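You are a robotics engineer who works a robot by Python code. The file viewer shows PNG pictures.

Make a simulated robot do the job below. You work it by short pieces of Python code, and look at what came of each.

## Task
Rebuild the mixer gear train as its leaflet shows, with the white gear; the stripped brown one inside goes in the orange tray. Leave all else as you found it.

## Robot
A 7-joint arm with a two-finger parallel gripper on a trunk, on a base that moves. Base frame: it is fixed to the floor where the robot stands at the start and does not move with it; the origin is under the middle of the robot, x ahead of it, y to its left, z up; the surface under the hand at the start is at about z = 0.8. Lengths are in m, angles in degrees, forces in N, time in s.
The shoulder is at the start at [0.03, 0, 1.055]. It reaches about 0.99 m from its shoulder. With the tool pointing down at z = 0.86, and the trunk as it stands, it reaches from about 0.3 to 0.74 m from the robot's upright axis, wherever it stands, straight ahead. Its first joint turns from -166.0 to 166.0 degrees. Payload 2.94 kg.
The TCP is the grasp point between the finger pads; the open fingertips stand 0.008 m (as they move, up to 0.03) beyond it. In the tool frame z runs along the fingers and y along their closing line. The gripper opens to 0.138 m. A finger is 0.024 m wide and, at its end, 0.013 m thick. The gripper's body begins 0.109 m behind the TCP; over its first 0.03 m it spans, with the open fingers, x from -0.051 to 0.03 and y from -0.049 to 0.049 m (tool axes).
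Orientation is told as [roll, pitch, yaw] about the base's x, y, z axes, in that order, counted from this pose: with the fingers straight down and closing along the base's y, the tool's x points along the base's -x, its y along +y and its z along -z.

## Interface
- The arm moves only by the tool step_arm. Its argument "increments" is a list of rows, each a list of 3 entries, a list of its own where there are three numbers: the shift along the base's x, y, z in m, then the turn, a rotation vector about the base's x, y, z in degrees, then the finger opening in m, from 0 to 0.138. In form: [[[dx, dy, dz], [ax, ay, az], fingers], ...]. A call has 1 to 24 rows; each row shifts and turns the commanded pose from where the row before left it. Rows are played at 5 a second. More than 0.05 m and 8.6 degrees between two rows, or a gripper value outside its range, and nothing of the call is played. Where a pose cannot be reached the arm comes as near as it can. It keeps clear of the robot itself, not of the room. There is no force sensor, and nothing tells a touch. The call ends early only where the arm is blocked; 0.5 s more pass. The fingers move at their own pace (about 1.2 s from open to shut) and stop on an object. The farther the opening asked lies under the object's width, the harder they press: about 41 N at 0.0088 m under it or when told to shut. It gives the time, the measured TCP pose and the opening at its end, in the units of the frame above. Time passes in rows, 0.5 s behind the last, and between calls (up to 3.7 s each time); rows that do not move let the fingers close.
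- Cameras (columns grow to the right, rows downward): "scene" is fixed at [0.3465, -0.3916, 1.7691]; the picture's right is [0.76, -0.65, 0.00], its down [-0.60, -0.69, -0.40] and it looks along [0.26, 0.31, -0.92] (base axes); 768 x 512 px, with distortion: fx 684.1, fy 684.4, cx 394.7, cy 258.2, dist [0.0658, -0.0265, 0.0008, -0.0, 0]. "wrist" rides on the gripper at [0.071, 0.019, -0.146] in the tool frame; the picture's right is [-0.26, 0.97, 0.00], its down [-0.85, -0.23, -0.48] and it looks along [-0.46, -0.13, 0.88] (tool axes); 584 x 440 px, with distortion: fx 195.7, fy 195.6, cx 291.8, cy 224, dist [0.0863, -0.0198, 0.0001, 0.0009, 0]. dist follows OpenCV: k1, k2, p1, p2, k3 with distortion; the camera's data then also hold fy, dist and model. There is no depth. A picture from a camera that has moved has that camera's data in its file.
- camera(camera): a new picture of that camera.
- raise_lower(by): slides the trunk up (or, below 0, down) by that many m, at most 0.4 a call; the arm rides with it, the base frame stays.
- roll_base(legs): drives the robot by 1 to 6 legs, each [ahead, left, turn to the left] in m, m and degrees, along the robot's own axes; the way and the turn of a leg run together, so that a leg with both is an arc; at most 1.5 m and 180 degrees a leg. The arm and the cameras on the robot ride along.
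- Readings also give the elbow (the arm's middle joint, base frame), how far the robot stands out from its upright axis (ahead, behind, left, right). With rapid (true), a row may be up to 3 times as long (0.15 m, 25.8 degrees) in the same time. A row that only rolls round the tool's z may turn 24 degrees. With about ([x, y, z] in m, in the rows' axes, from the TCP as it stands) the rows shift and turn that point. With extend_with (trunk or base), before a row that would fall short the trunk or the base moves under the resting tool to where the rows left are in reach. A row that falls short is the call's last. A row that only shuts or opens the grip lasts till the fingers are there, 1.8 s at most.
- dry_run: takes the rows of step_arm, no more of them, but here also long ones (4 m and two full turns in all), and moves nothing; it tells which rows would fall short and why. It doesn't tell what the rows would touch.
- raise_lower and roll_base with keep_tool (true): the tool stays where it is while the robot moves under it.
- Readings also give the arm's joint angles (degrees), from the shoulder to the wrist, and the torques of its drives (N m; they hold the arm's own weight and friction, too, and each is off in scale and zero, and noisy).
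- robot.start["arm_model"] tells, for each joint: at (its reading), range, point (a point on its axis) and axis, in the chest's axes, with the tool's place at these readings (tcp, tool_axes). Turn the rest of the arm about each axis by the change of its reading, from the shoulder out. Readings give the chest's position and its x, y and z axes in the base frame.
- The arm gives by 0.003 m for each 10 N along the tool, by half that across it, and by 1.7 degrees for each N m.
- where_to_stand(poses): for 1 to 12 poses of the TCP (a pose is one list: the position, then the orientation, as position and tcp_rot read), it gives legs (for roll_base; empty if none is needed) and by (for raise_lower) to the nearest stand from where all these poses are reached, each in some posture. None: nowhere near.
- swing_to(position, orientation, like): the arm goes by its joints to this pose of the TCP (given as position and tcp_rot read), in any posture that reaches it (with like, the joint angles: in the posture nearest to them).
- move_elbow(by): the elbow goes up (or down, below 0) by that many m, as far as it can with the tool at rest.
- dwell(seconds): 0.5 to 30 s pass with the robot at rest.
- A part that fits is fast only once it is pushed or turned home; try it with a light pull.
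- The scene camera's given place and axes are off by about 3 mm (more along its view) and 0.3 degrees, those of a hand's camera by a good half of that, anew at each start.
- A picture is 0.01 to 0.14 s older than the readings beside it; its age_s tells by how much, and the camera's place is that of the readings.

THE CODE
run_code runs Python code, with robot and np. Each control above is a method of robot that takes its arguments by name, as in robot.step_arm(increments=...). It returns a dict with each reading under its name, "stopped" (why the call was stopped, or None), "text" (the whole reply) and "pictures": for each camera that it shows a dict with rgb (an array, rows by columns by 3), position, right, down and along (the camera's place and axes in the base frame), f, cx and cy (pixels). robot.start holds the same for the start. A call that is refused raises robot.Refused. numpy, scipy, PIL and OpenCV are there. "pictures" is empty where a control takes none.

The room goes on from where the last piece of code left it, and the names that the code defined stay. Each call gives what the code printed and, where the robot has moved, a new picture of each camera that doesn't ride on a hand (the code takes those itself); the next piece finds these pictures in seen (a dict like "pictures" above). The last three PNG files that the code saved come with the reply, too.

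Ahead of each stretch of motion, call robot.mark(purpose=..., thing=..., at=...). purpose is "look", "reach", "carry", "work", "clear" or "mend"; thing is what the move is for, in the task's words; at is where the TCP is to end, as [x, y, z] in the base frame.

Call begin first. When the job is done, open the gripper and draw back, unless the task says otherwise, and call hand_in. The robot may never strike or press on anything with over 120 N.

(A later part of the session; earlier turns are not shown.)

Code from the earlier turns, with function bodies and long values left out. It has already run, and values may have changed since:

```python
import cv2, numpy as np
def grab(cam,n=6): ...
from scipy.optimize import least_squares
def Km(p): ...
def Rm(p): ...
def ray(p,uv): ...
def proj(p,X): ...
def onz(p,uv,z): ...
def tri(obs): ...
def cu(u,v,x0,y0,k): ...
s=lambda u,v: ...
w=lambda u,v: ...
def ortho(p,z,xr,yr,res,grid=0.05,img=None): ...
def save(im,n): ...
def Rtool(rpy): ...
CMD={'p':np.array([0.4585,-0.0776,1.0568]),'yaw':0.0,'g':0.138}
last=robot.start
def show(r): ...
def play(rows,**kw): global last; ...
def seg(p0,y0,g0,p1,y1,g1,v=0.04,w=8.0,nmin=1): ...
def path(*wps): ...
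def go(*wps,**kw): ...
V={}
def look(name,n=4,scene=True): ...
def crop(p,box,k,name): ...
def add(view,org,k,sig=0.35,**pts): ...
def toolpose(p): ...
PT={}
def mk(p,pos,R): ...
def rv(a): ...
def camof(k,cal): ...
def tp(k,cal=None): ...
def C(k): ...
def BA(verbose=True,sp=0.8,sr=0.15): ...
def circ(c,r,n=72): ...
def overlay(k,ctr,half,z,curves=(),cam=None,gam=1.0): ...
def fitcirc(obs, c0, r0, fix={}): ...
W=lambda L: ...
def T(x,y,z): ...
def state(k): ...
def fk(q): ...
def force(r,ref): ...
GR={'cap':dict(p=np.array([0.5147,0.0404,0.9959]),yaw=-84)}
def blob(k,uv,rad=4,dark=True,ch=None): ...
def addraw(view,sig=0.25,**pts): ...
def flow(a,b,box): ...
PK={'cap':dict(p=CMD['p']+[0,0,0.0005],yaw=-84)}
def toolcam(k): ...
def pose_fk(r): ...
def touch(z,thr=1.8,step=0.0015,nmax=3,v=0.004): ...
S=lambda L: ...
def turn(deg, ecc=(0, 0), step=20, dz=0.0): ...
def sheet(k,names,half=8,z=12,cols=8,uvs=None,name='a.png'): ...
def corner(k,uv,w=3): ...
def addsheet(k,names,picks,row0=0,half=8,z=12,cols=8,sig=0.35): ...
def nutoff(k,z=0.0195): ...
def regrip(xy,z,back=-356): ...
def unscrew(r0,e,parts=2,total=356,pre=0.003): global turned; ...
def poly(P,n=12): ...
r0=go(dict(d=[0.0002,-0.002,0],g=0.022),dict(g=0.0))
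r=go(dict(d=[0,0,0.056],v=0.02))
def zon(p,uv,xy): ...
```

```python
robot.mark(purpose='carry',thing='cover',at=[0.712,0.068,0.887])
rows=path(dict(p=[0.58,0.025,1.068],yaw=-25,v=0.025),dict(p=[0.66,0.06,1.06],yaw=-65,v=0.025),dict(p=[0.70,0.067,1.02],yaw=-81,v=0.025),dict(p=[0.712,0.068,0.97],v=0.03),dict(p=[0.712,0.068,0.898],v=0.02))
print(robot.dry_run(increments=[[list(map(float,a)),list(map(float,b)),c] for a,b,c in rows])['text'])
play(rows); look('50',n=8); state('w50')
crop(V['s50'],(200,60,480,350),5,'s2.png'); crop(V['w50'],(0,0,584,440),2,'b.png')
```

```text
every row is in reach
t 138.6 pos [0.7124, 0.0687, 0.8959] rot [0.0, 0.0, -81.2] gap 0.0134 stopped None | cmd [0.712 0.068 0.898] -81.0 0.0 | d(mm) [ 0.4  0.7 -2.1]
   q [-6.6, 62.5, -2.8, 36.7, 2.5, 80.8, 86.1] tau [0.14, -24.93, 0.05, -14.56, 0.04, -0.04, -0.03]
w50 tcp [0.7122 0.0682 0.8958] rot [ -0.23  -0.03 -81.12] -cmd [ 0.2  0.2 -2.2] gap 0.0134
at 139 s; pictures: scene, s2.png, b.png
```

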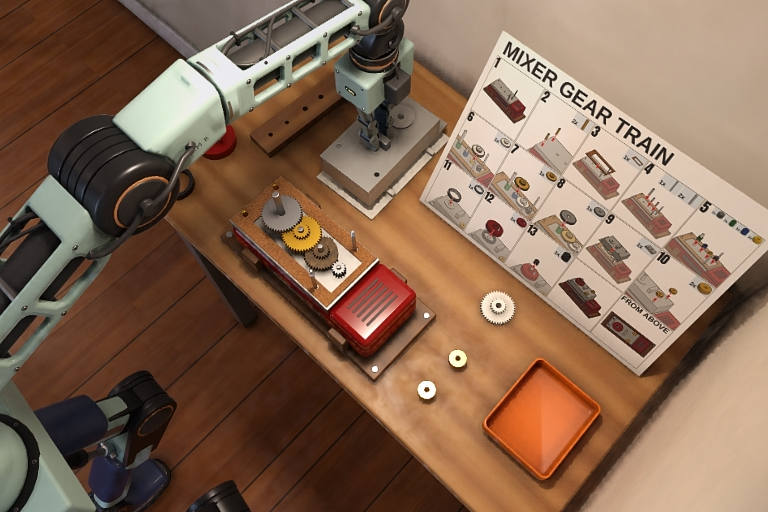

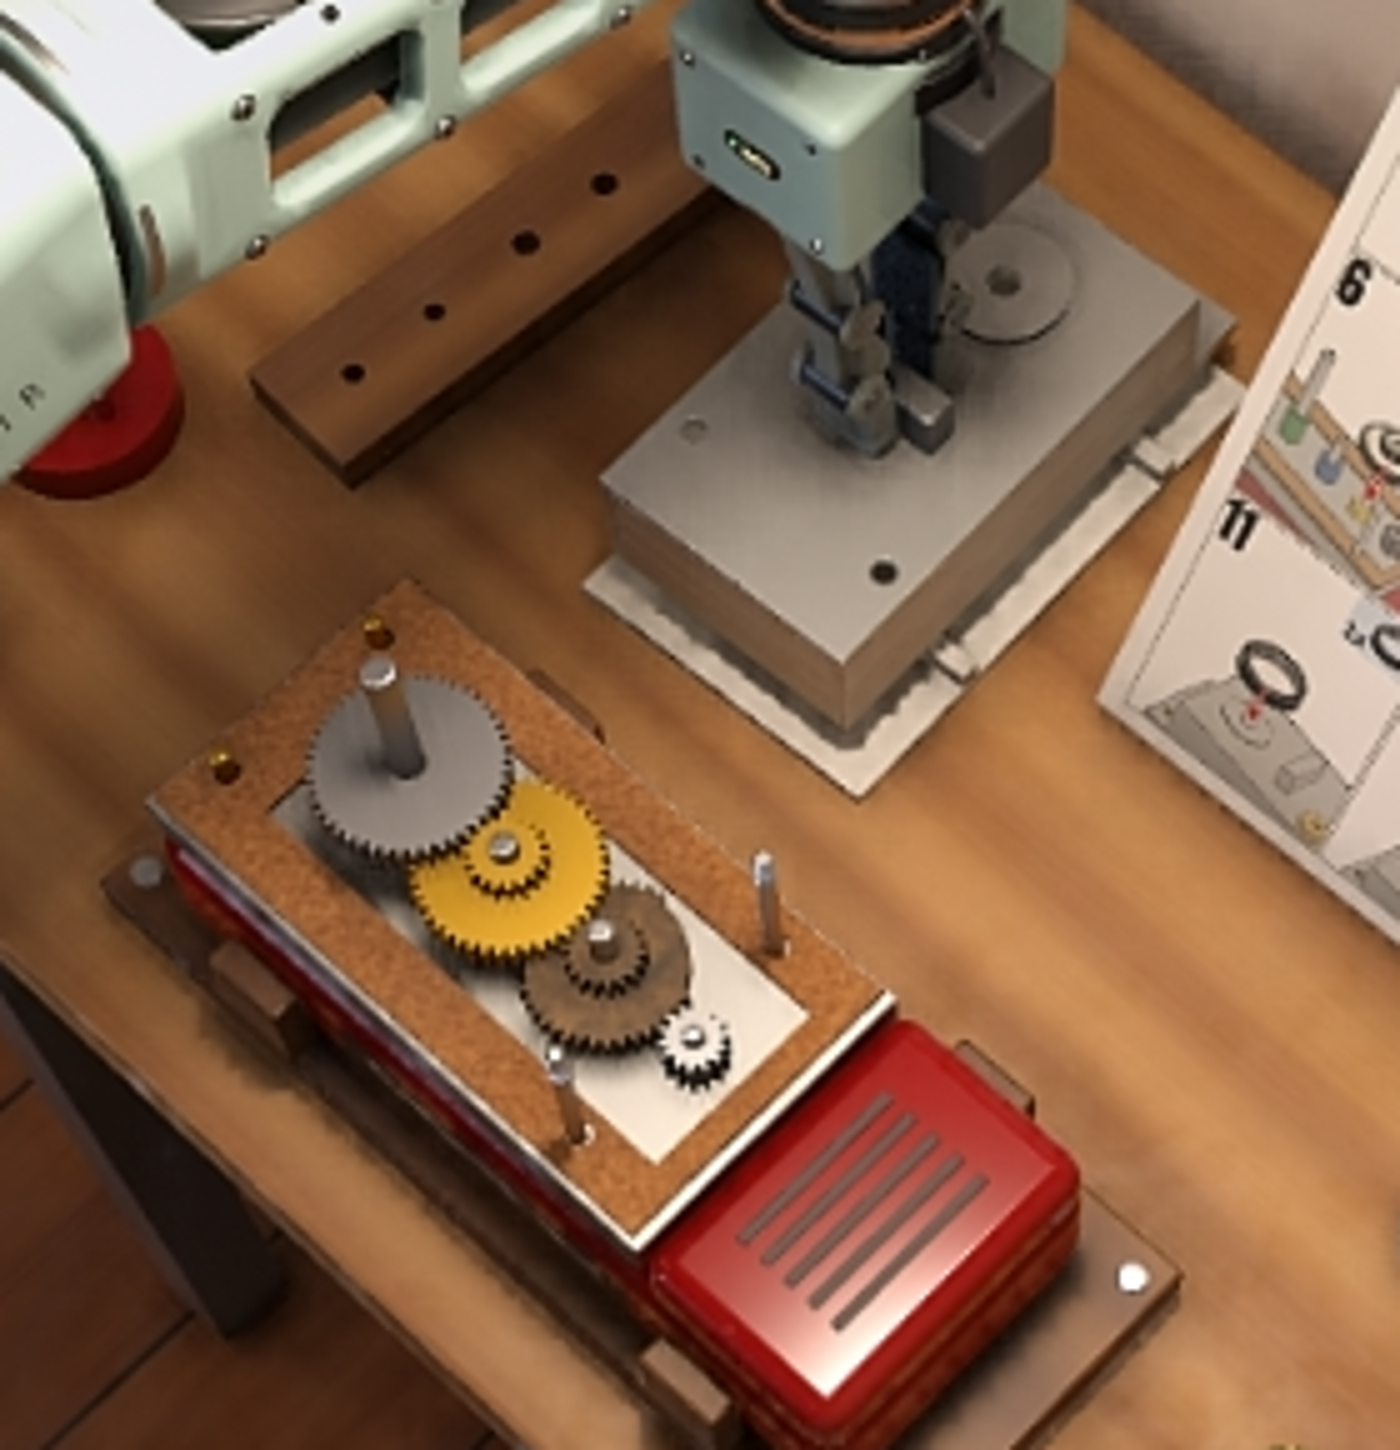

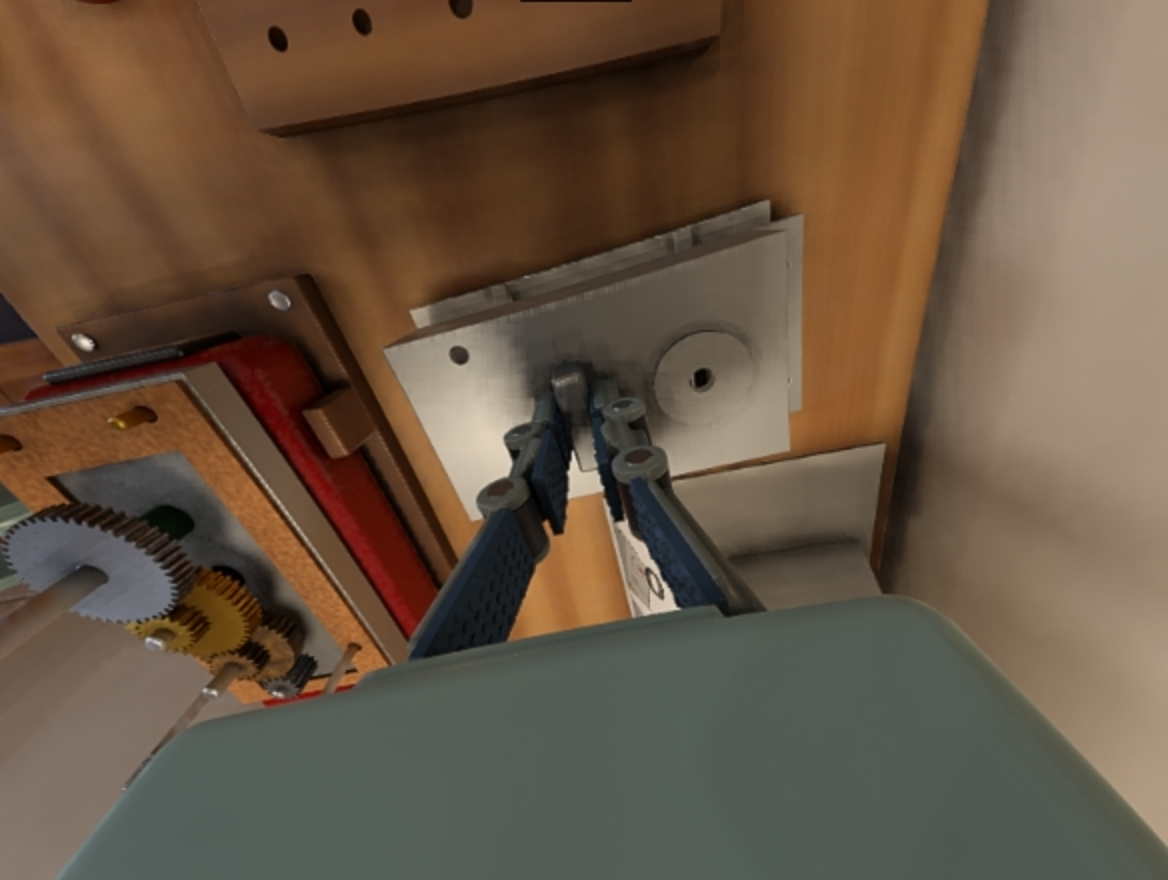

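```python
touch(0.8872,thr=3,nmax=3); look('51',n=10); state('w51')
crop(V['s51'],(250,180,365,295),13,'s2.png'); crop(V['w50'],(0,220,200,400),8,'b.png')
```

```text
t 139.7 pos [0.7122, 0.0682, 0.8865] rot [0.0, 0.0, -81.2] gap 0.0134 stopped None | cmd [0.712  0.068  0.8872] -81.0 0.0 | d(mm) [ 0.2  0.2 -0.7]
   q [-6.6, 62.4, -2.8, 38.5, 2.5, 79.1, 86.0] tau [0.25, -25.12, -0.04, -14.39, 0.1, -0.05, -0.07]
   force by hand on thing ~ [-0.4 -0.2  0.3] tau7 -0.04
t 140.3 pos [0.7095, 0.0687, 0.885] rot [0.0, 0.2, -81.1] gap 0.0134 stopped None | cmd [0.712  0.068  0.8857] -81.0 0.0 | d(mm) [-2.5  0.7 -0.7]
   q [-6.6, 62.1, -2.8, 39.4, 2.6, 78.5, 86.0] tau [0.17, -24.29, 0.16, -14.36, 0.04, -0.03, -0.06]
   force by hand on thing ~ [ 0.2  0.1 -0.9] tau7 -0.03
t 140.9 pos [0.71, 0.0688, 0.8849] rot [0.0, 0.0, -81.2] gap 0.0134 stopped None | cmd [0.712  0.068  0.8842] -81.0 0.0 | d(mm) [-2.   0.8  0.7]
   q [-6.7, 62.3, -2.8, 38.9, 2.6, 78.7, 86.0] tau [0.09, -22.52, 0.01, -12.51, 0.3, -0.31, -0.05]
   force by hand on thing ~ [-0.6  0.  -3.8] tau7 -0.02
w51 tcp [0.7125 0.0691 0.8849] rot [ -0.13   0.07 -81.07] -cmd [0.5 1.1 0.7] gap 0.0134
at 141 s; pictures: scene, s2.png, b.png
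```

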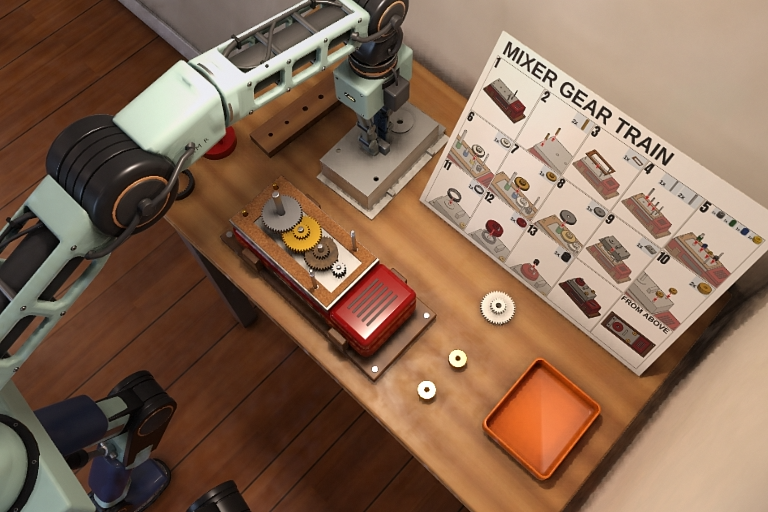

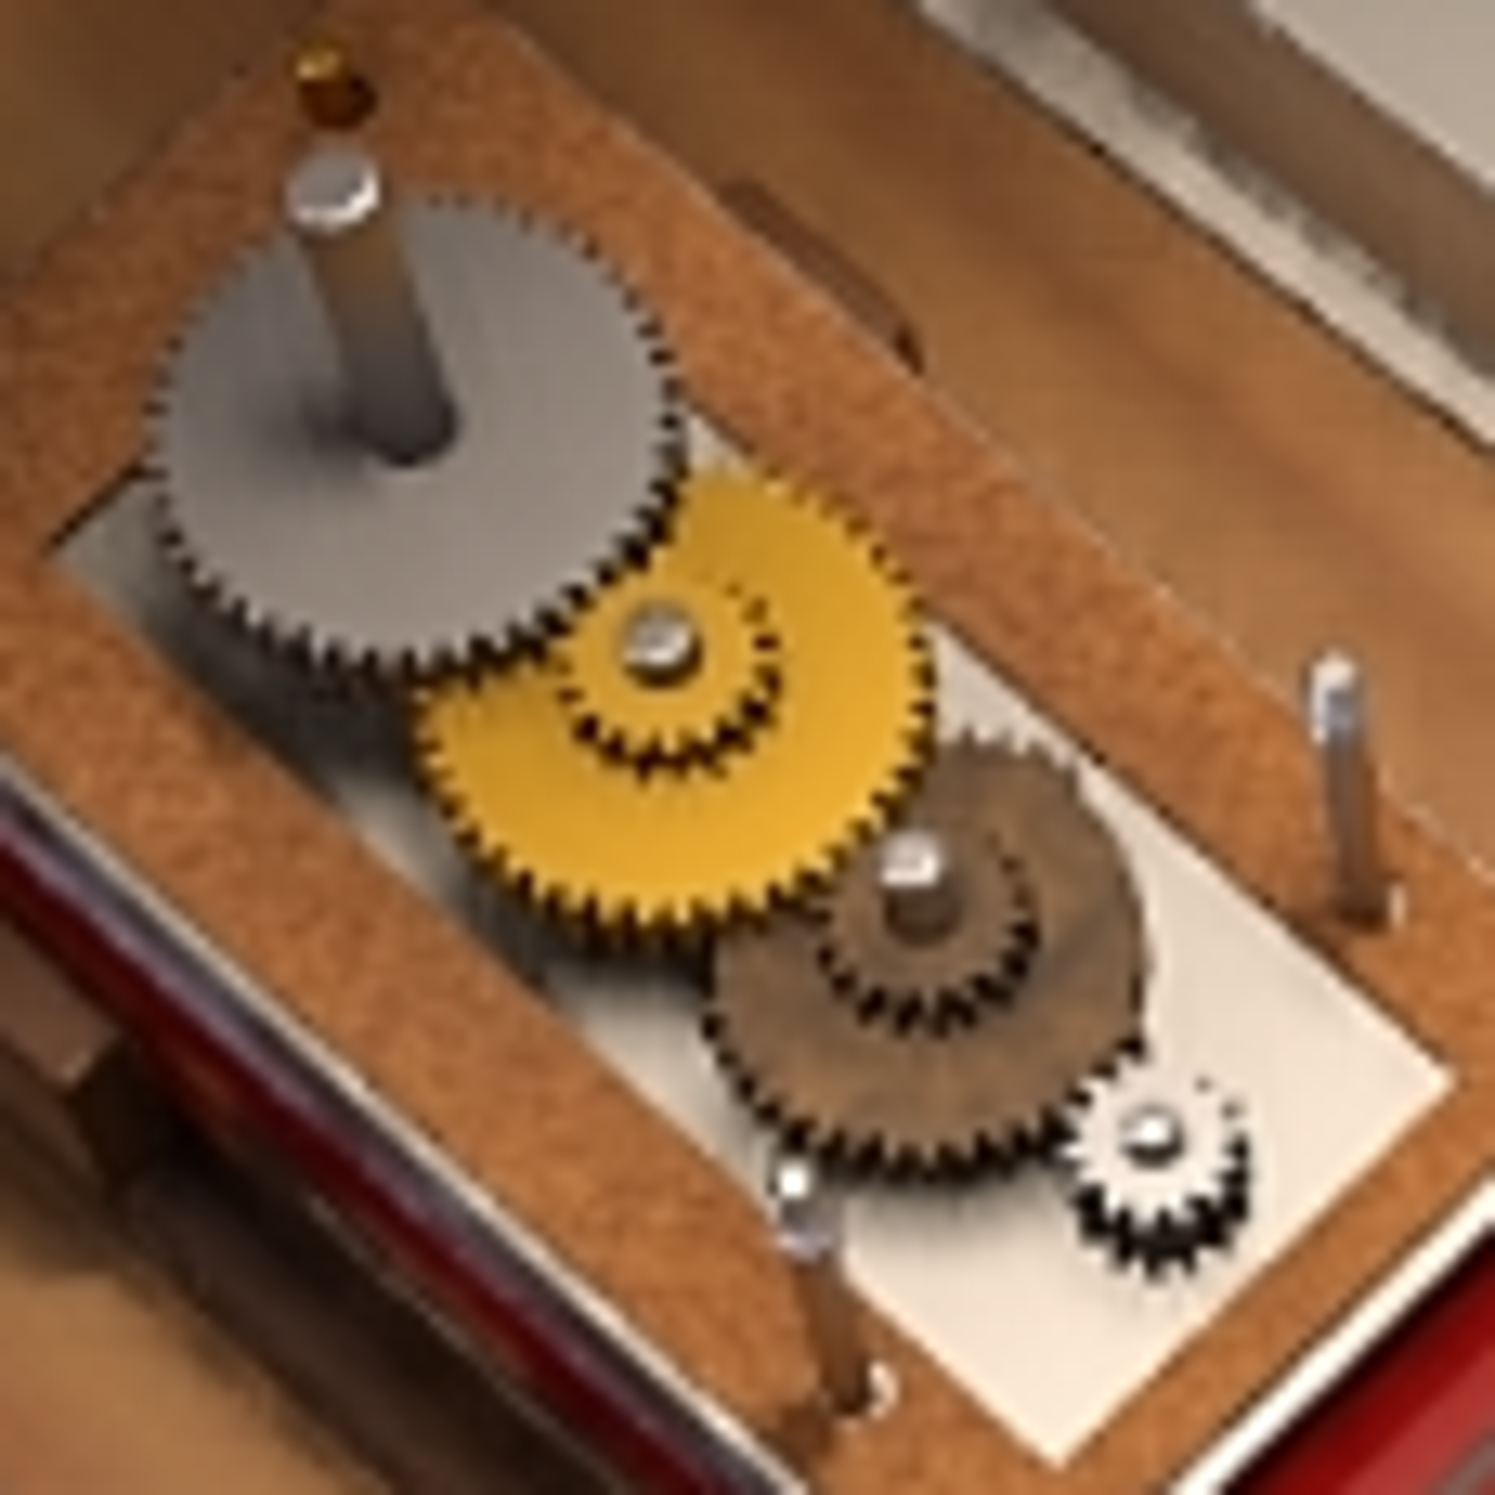

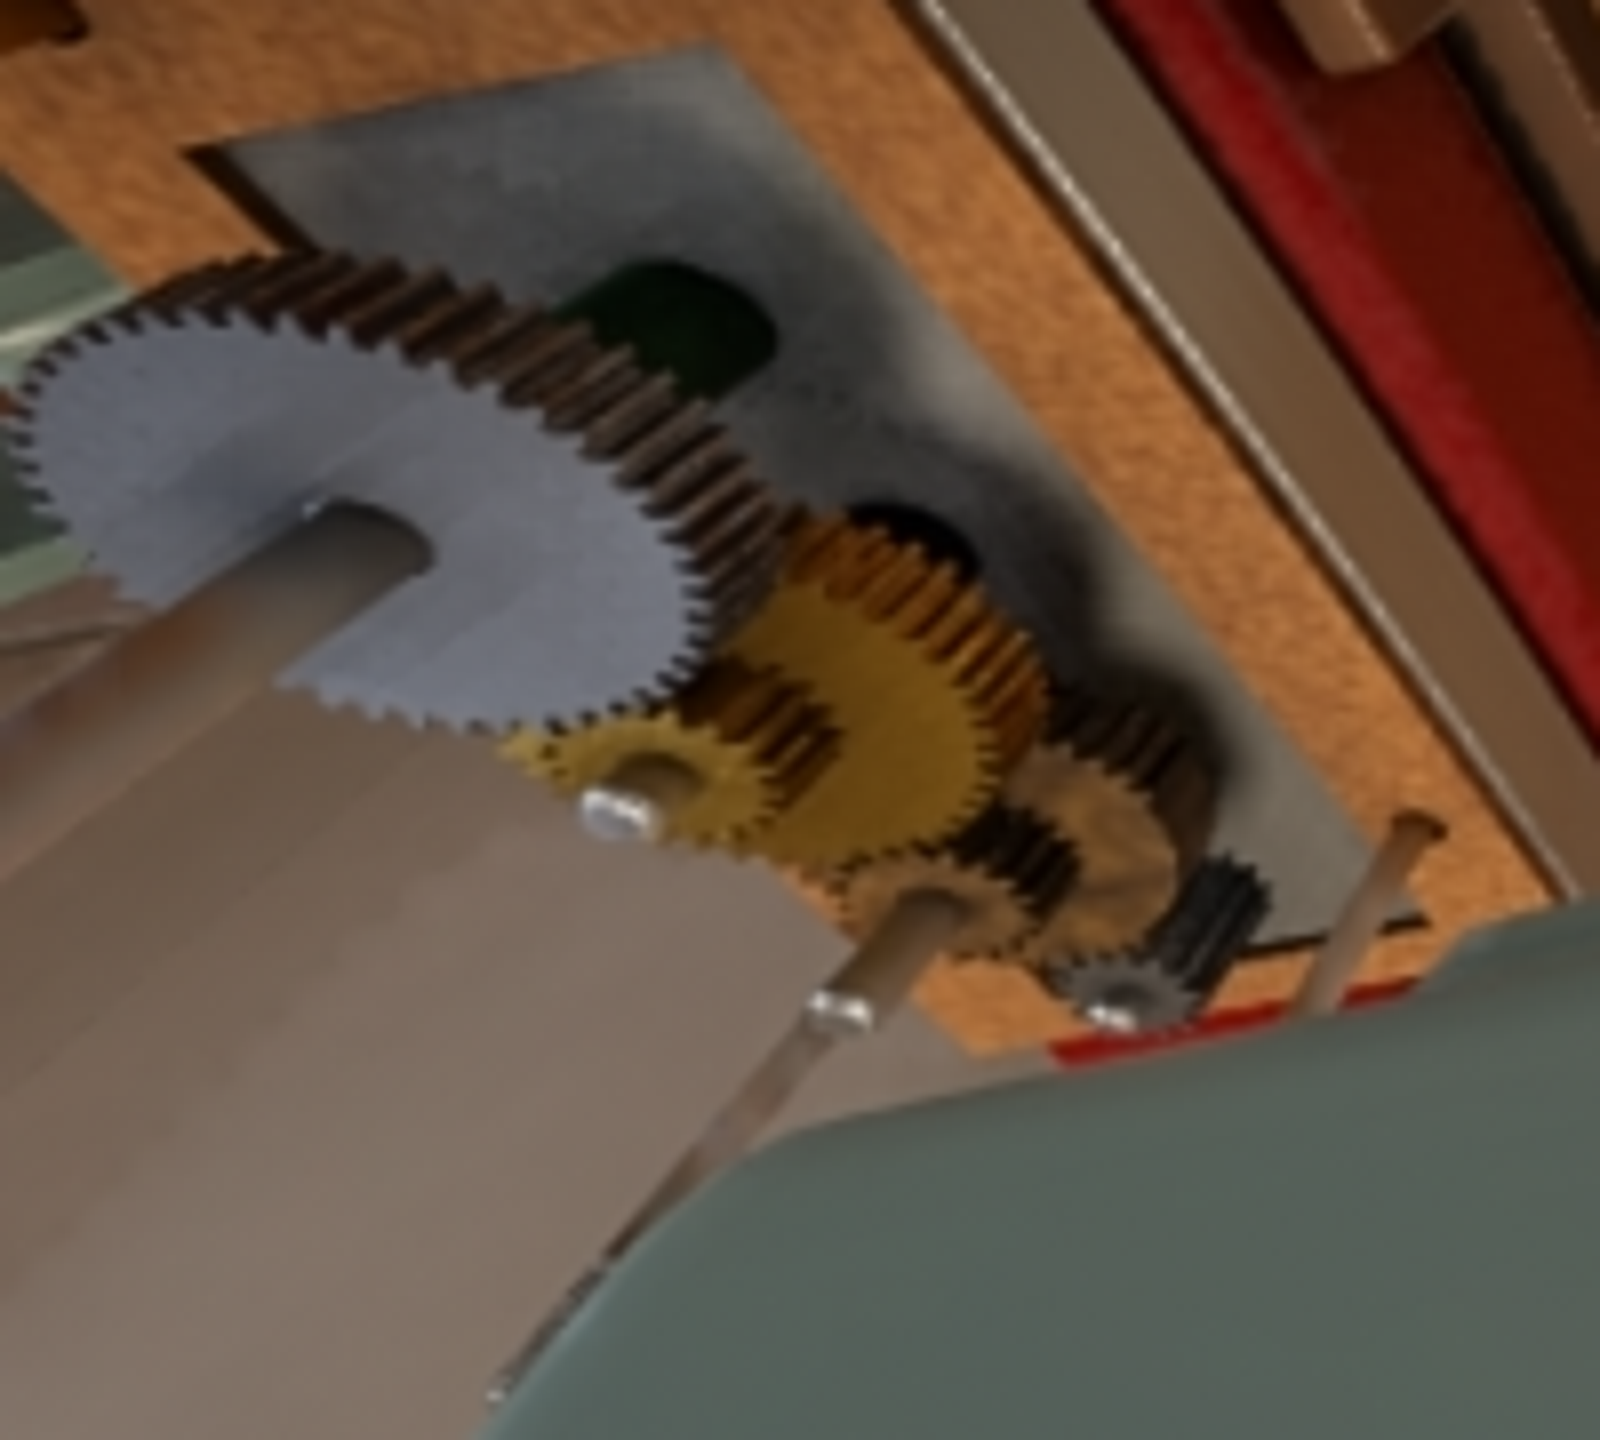

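```python
add('s51',(250,180),13,shaft=(333,185),gBore=(408,425),ySh=(657,638),yBore=(663,652),bSh=(910,855),bBore=(925,905),pSh=(1150,1128),gNL=(45,552),gFR=(1455,1082),gNR=(1057,1468),stN=(792,1180),stF=(1333,675),dowFt=(322,68))
add('w50',(0,220),8,sig=0.5,gBore=(375,537),ySh=(613,818),yBore=(660,773),bSh=(838,1015),bBore=(935,907),pSh=(1108,1018),gNL=(178,150),gFL=(714,40),gFR=(1425,915),stN=(497,1395))
add('w50',(0,0),2,sig=0.7,scrNL=(83,341),scrFL=(279,299),matNL=(410,309),matFL=(770,200),dowFt=(112,425))
addraw('w50',h1=blob('w50',cu(278,39,0,0,2),9),h2=blob('w50',cu(362,22,0,0,2),9))
BA(verbose=False)
for n in ['shaft','gBore','ySh','yBore','bSh','bBore','pSh','gNL','gFR','stN','dowFt']: print(n,PT[n])
def cz(n,z): return np.r_[PT[n][:2],z]
zg,zy,zb=PT['gBore'][2],PT['yBore'][2],PT['bBore'][2]
cv=[circ(cz('gBore',zg),0.030),circ(cz('ySh',zy-0.009),0.030),circ(cz('bSh',zb-0.009),0.027),circ(cz('ySh',zy),0.012,36),circ(cz('bSh',zb),0.012,36)]
save(np.hstack([overlay('s51',(305,237),50,8,cv),overlay('w50',(85,310),100,4,cv,gam=.7)]),'s2.png')
```

```text
rms 0.17867717792238277 tipz {'w0': (0.1382, np.float64(7.9)), 'w1': (0.0499, np.float64(29.5)), 'w6': (0.0175, np.float64(29.6))} [12.1772  0.3262]
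s [-1.6  -3.08  3.38 -0.43  0.14 -0.17]
m [ 0.16  1.45  0.63 -0.09 -0.02 -0.02]
w0 [ 0.24  0.12 -0.37 -0.06 -0.03  0.03]
w1 [ 0.24  0.19  0.32  0.02  0.12 -0.01]
w26 [-0.17 -0.35 -0.27  0.06 -0.05 -0.04]
w28 [ 0.35  0.56  0.15  0.04 -0.04 -0.03]
w29 [-1.35  0.13  0.01  0.01  0.12 -0.05]
w50 [0.4  0.7  0.26 0.05 0.01 0.15]
w6 [ 0.1  -1.4  -0.19 -0.06 -0.05 -0.02]
shaft [0.514  0.0404 0.9696]
gBore [0.5141 0.0399 0.9162]
ySh [0.5178 0.0011 0.92  ]
yBore [0.5183 0.0016 0.915 ]
bSh [ 0.5222 -0.0361  0.92  ]
bBore [ 0.5227 -0.0363  0.9067]
pSh [ 0.5257 -0.07    0.9016]
gNL [0.4799 0.0697 0.8854]
gFR [ 0.5573 -0.0805  0.8841]
stN [ 0.486  -0.0657  0.9423]
dowFt [0.5372 0.0933 0.8965]
s51 crop org (255, 187) zoom 8
w50 crop org (-15, 210) zoom 4
at 141 s; pictures: s2.png
```

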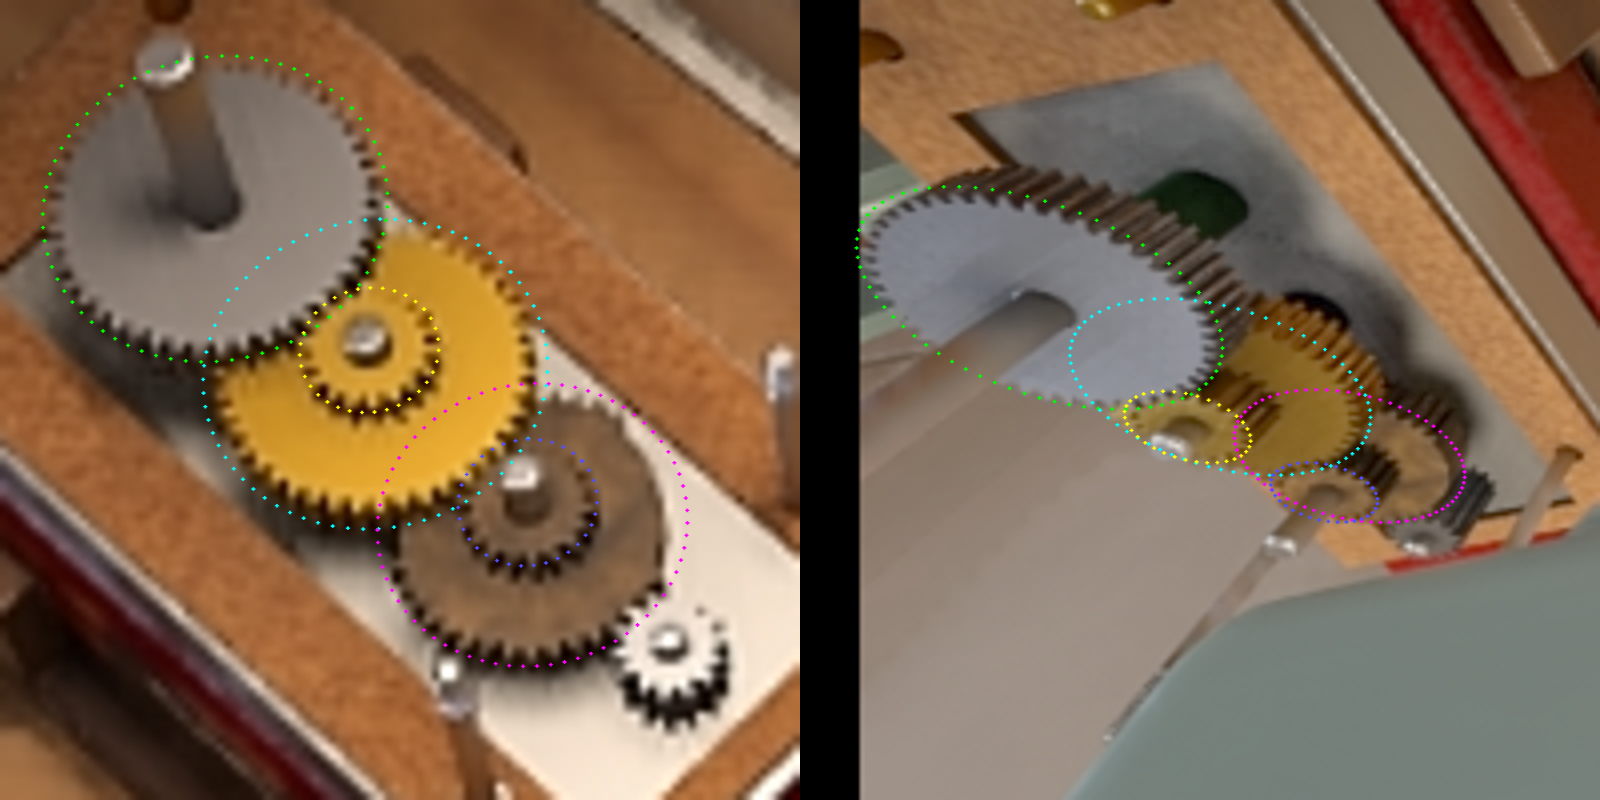

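```python
def arc(c,r,a0,a1,n=30):
    a=np.radians(np.linspace(a0,a1,n)); return np.array(c)+np.c_[r*np.cos(a),r*np.sin(a),0*a]
cv=[arc(cz('gBore',0.9162),0.0292,-60,150),arc(cz('gBore',0.908),0.0292,-30,120),arc(cz('ySh',0.907),0.0285,-60,90),arc(cz('ySh',0.899),0.0285,-30,90),arc(cz('bSh',0.898),0.0255,-60,90),arc(cz('bSh',0.890),0.0255,-30,90)]
save(overlay('w50',(80,300),80,9,cv,gam=.6),'s2.png')
cw=[circ([0.6850,-0.2402,0.8068],0.0255),circ([0.6850,-0.2402,0.7988],0.0255),circ([0.6850,-0.2402,0.815],0.012,36)]
save(np.hstack([overlay('w37',[0.685,-0.24,0.808],48,8,cw),overlay('w41',[0.685,-0.24,0.808],32,12,cw)]),'s1.png')
```

```text
w50 crop org (0, 220) zoom 9
w37 crop org (445, 98) zoom 8
w41 crop org (162, 207) zoom 12
at 141 s; pictures: s2.png, s1.png
```

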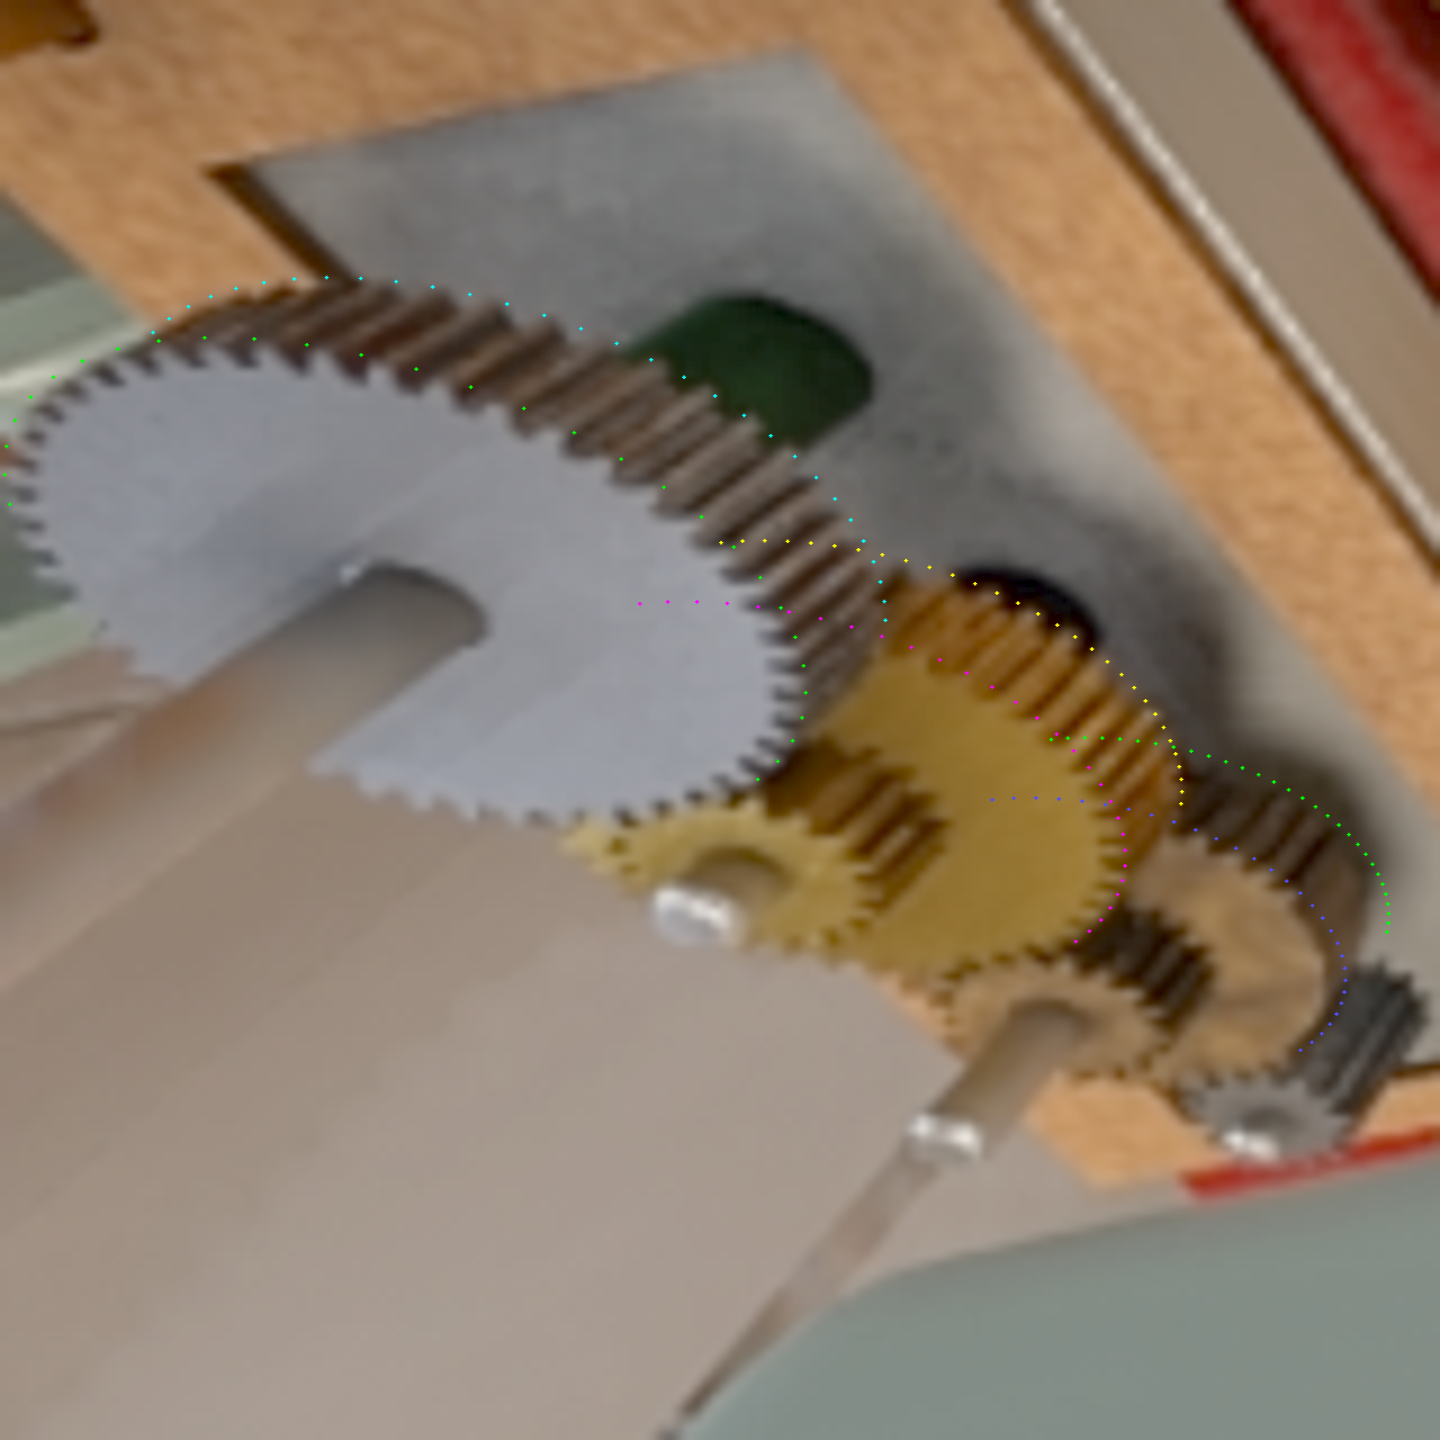

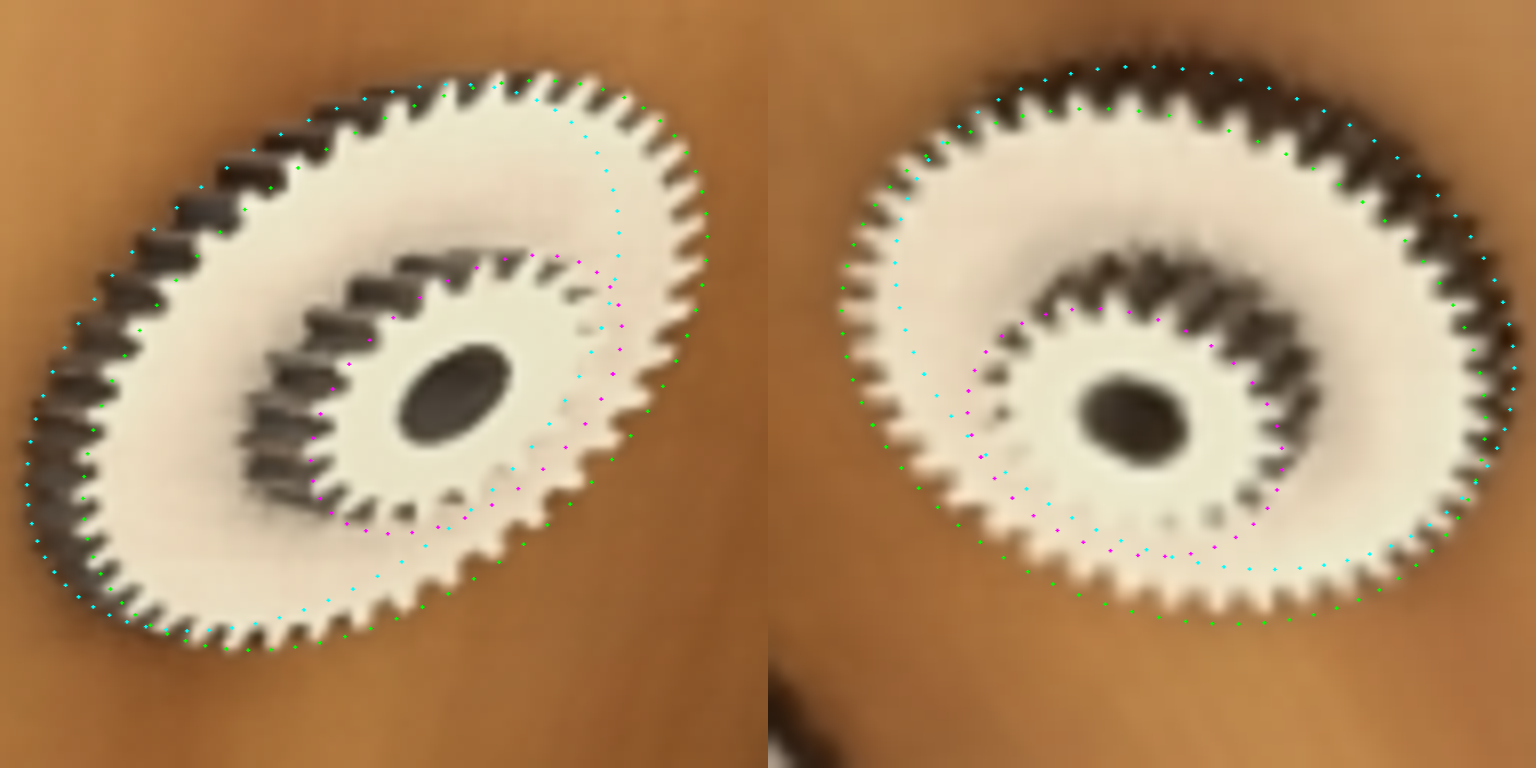

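```python
PK['cover']=dict(p=CMD['p']+[0,0,0.0013],yaw=-81)
robot.mark(purpose='clear',thing='cover',at=[0.712,0.068,0.92])
go(dict(g=0.032)); look('52')
robot.mark(purpose='reach',thing='grey gear',at=[0.514,0.0403,0.938])
go(dict(d=[0,0,0.035]),dict(p=[0.685,0.064,0.975],g=0.076),dict(p=[0.61,0.053,1.015],yaw=-83.8),dict(p=[0.535,0.043,1.018]),dict(p=[0.5148,0.0405,1.0]),dict(p=[0.5148,0.0405,0.9392],v=0.021))
look('53'); state('w53'); print(pose_fk(last))
cv=[circ(cz('gBore',0.9162),0.0292),circ(PT['shaft'],0.004,24)]
save(np.hstack([overlay('s53',cz('gBore',0.93),48,8,cv,gam=.8),overlay('w53',(290,215),48,8,cv,gam=.8)]),'s2.png')
crop(V['w53'],(0,0,584,440),2,'b.png')
```

```text
t 141.6 pos [0.7119, 0.069, 0.8861] rot [0.2, 0.0, -81.2] gap 0.0326 stopped None | cmd [0.712  0.068  0.8842] -81.0 0.032 | d(mm) [-0.1  1.   1.9]
   q [-6.7, 62.3, -2.8, 38.9, 2.6, 78.7, 86.0] tau [0.56, -19.77, 0.01, -9.93, 0.15, 0.01, -0.04]
t 144.4 pos [0.5134, 0.0388, 0.9394] rot [-0.1, -0.1, -83.5] gap 0.0759 stopped None | cmd [0.5148 0.0405 0.9392] -83.8 0.076 | d(mm) [-1.4 -1.7  0.2]
   q [-8.6, 23.4, -4.9, 99.6, 2.1, 57.1, 86.5] tau [0.67, -13.59, -0.18, -11.39, 0.12, -0.08, -0.15]
w53 tcp [0.5138 0.0372 0.939 ] rot [ -0.21  -0.21 -83.62] -cmd [-1.  -3.3 -0.2] gap 0.0759
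[0.515  0.0392 0.9386]
s53 crop org (231, 159) zoom 8
w53 crop org (242, 167) zoom 8
at 144 s; pictures: scene, s2.png, b.png
```

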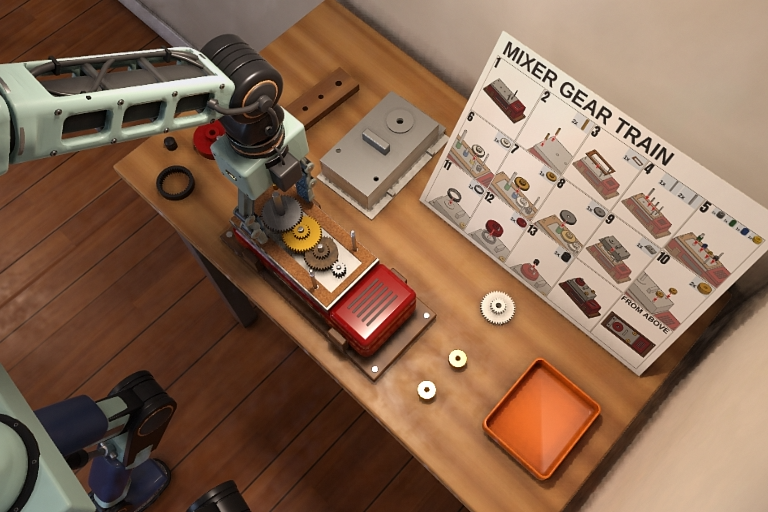

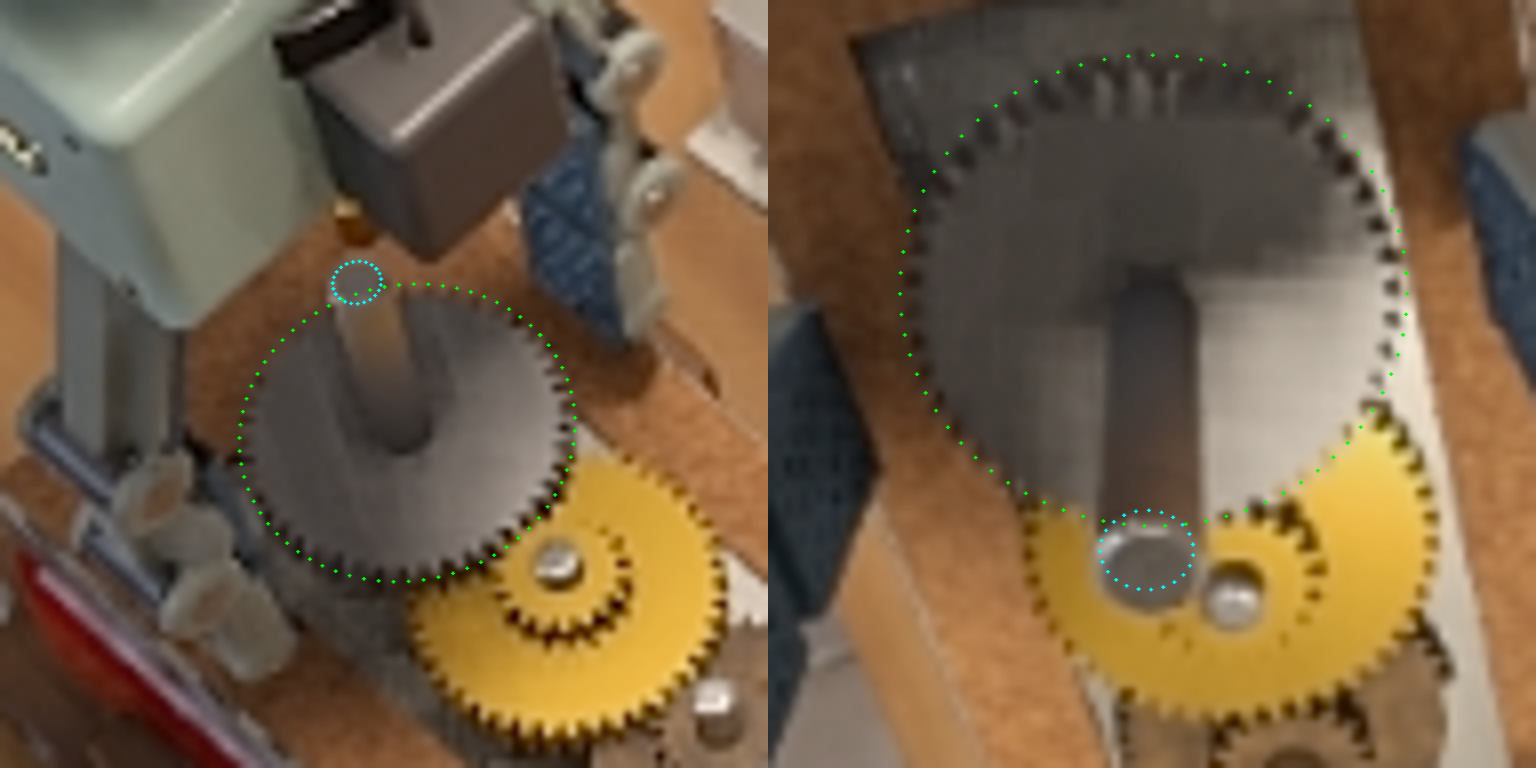

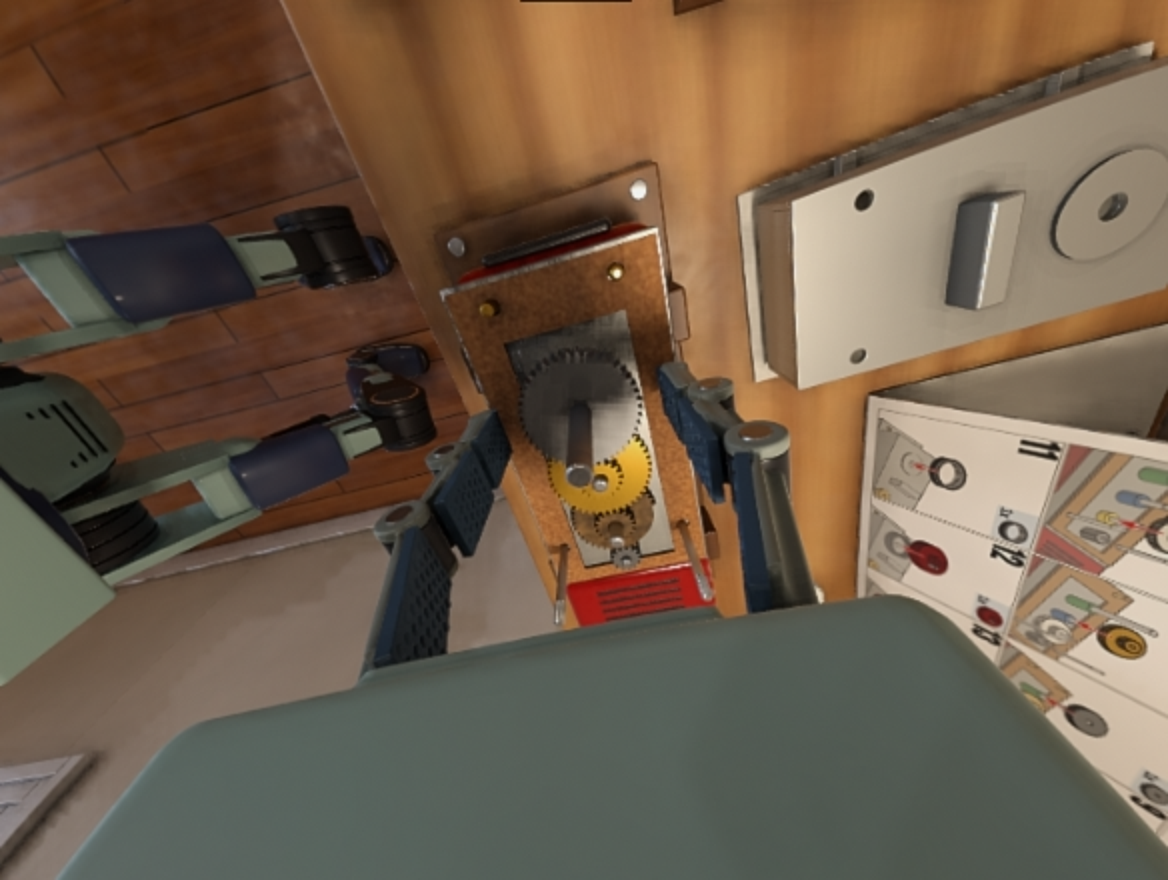

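```python
print(onz(toolcam('w53'),cu(1147-768,568,242,167,8),0.939-0.9696))
r0=go(dict(d=[0.0,0.001,0],g=0.068),dict(g=0.0)); look('54'); state('w54'); print(pose_fk(r0))
GR['grey']=dict(p=CMD['p'].copy(),yaw=CMD['yaw'])
robot.mark(purpose='carry',thing='grey gear',at=[0.445,0.178,0.83])
r=go(dict(d=[0,0,0.011],v=0.004)); force(r,r0); print(pose_fk(r)); look('55')
save(np.vstack([np.hstack([overlay('s'+k,cz('gBore',0.93),48,8,gam=.8),overlay('w'+k,(290,215),48,8,gam=.8)]) for k in ['54','55']]),'s2.png')
```

```text
[ 0.0012 -0.     -0.0306]
t 145.9 pos [0.5138, 0.0403, 0.9396] rot [0.0, -0.3, -83.9] gap 0.0528 stopped None | cmd [0.5148 0.0415 0.9392] -83.8 0.0 | d(mm) [-1.  -1.2  0.4]
   q [-8.8, 23.4, -5.0, 99.7, 2.0, 57.1, 87.0] tau [0.49, -13.62, 0.03, -10.68, 0.06, 0.03, -0.04]
w54 tcp [0.5141 0.0399 0.9387] rot [ -0.21  -0.28 -83.76] -cmd [-0.7 -1.6 -0.5] gap 0.0528
[0.5142 0.0396 0.9381]
t 146.8 pos [0.515, 0.0398, 0.95] rot [-0.2, -0.4, -83.9] gap 0.0528 stopped None | cmd [0.5148 0.0415 0.9502] -83.8 0.0 | d(mm) [ 0.2 -1.7 -0.2]
   q [-9.0, 22.7, -5.1, 98.5, 1.8, 59.0, 87.3] tau [-0.12, -14.72, 0.62, -12.79, 0.71, -0.41, -0.14]
   force by hand on thing ~ [2.8 1.7 2. ] tau7 -0.1
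[0.5155 0.0402 0.9506]
s54 crop org (231, 159) zoom 8
w54 crop org (242, 167) zoom 8
s55 crop org (231, 159) zoom 8
w55 crop org (242, 167) zoom 8
at 147 s; pictures: scene, s2.png
```

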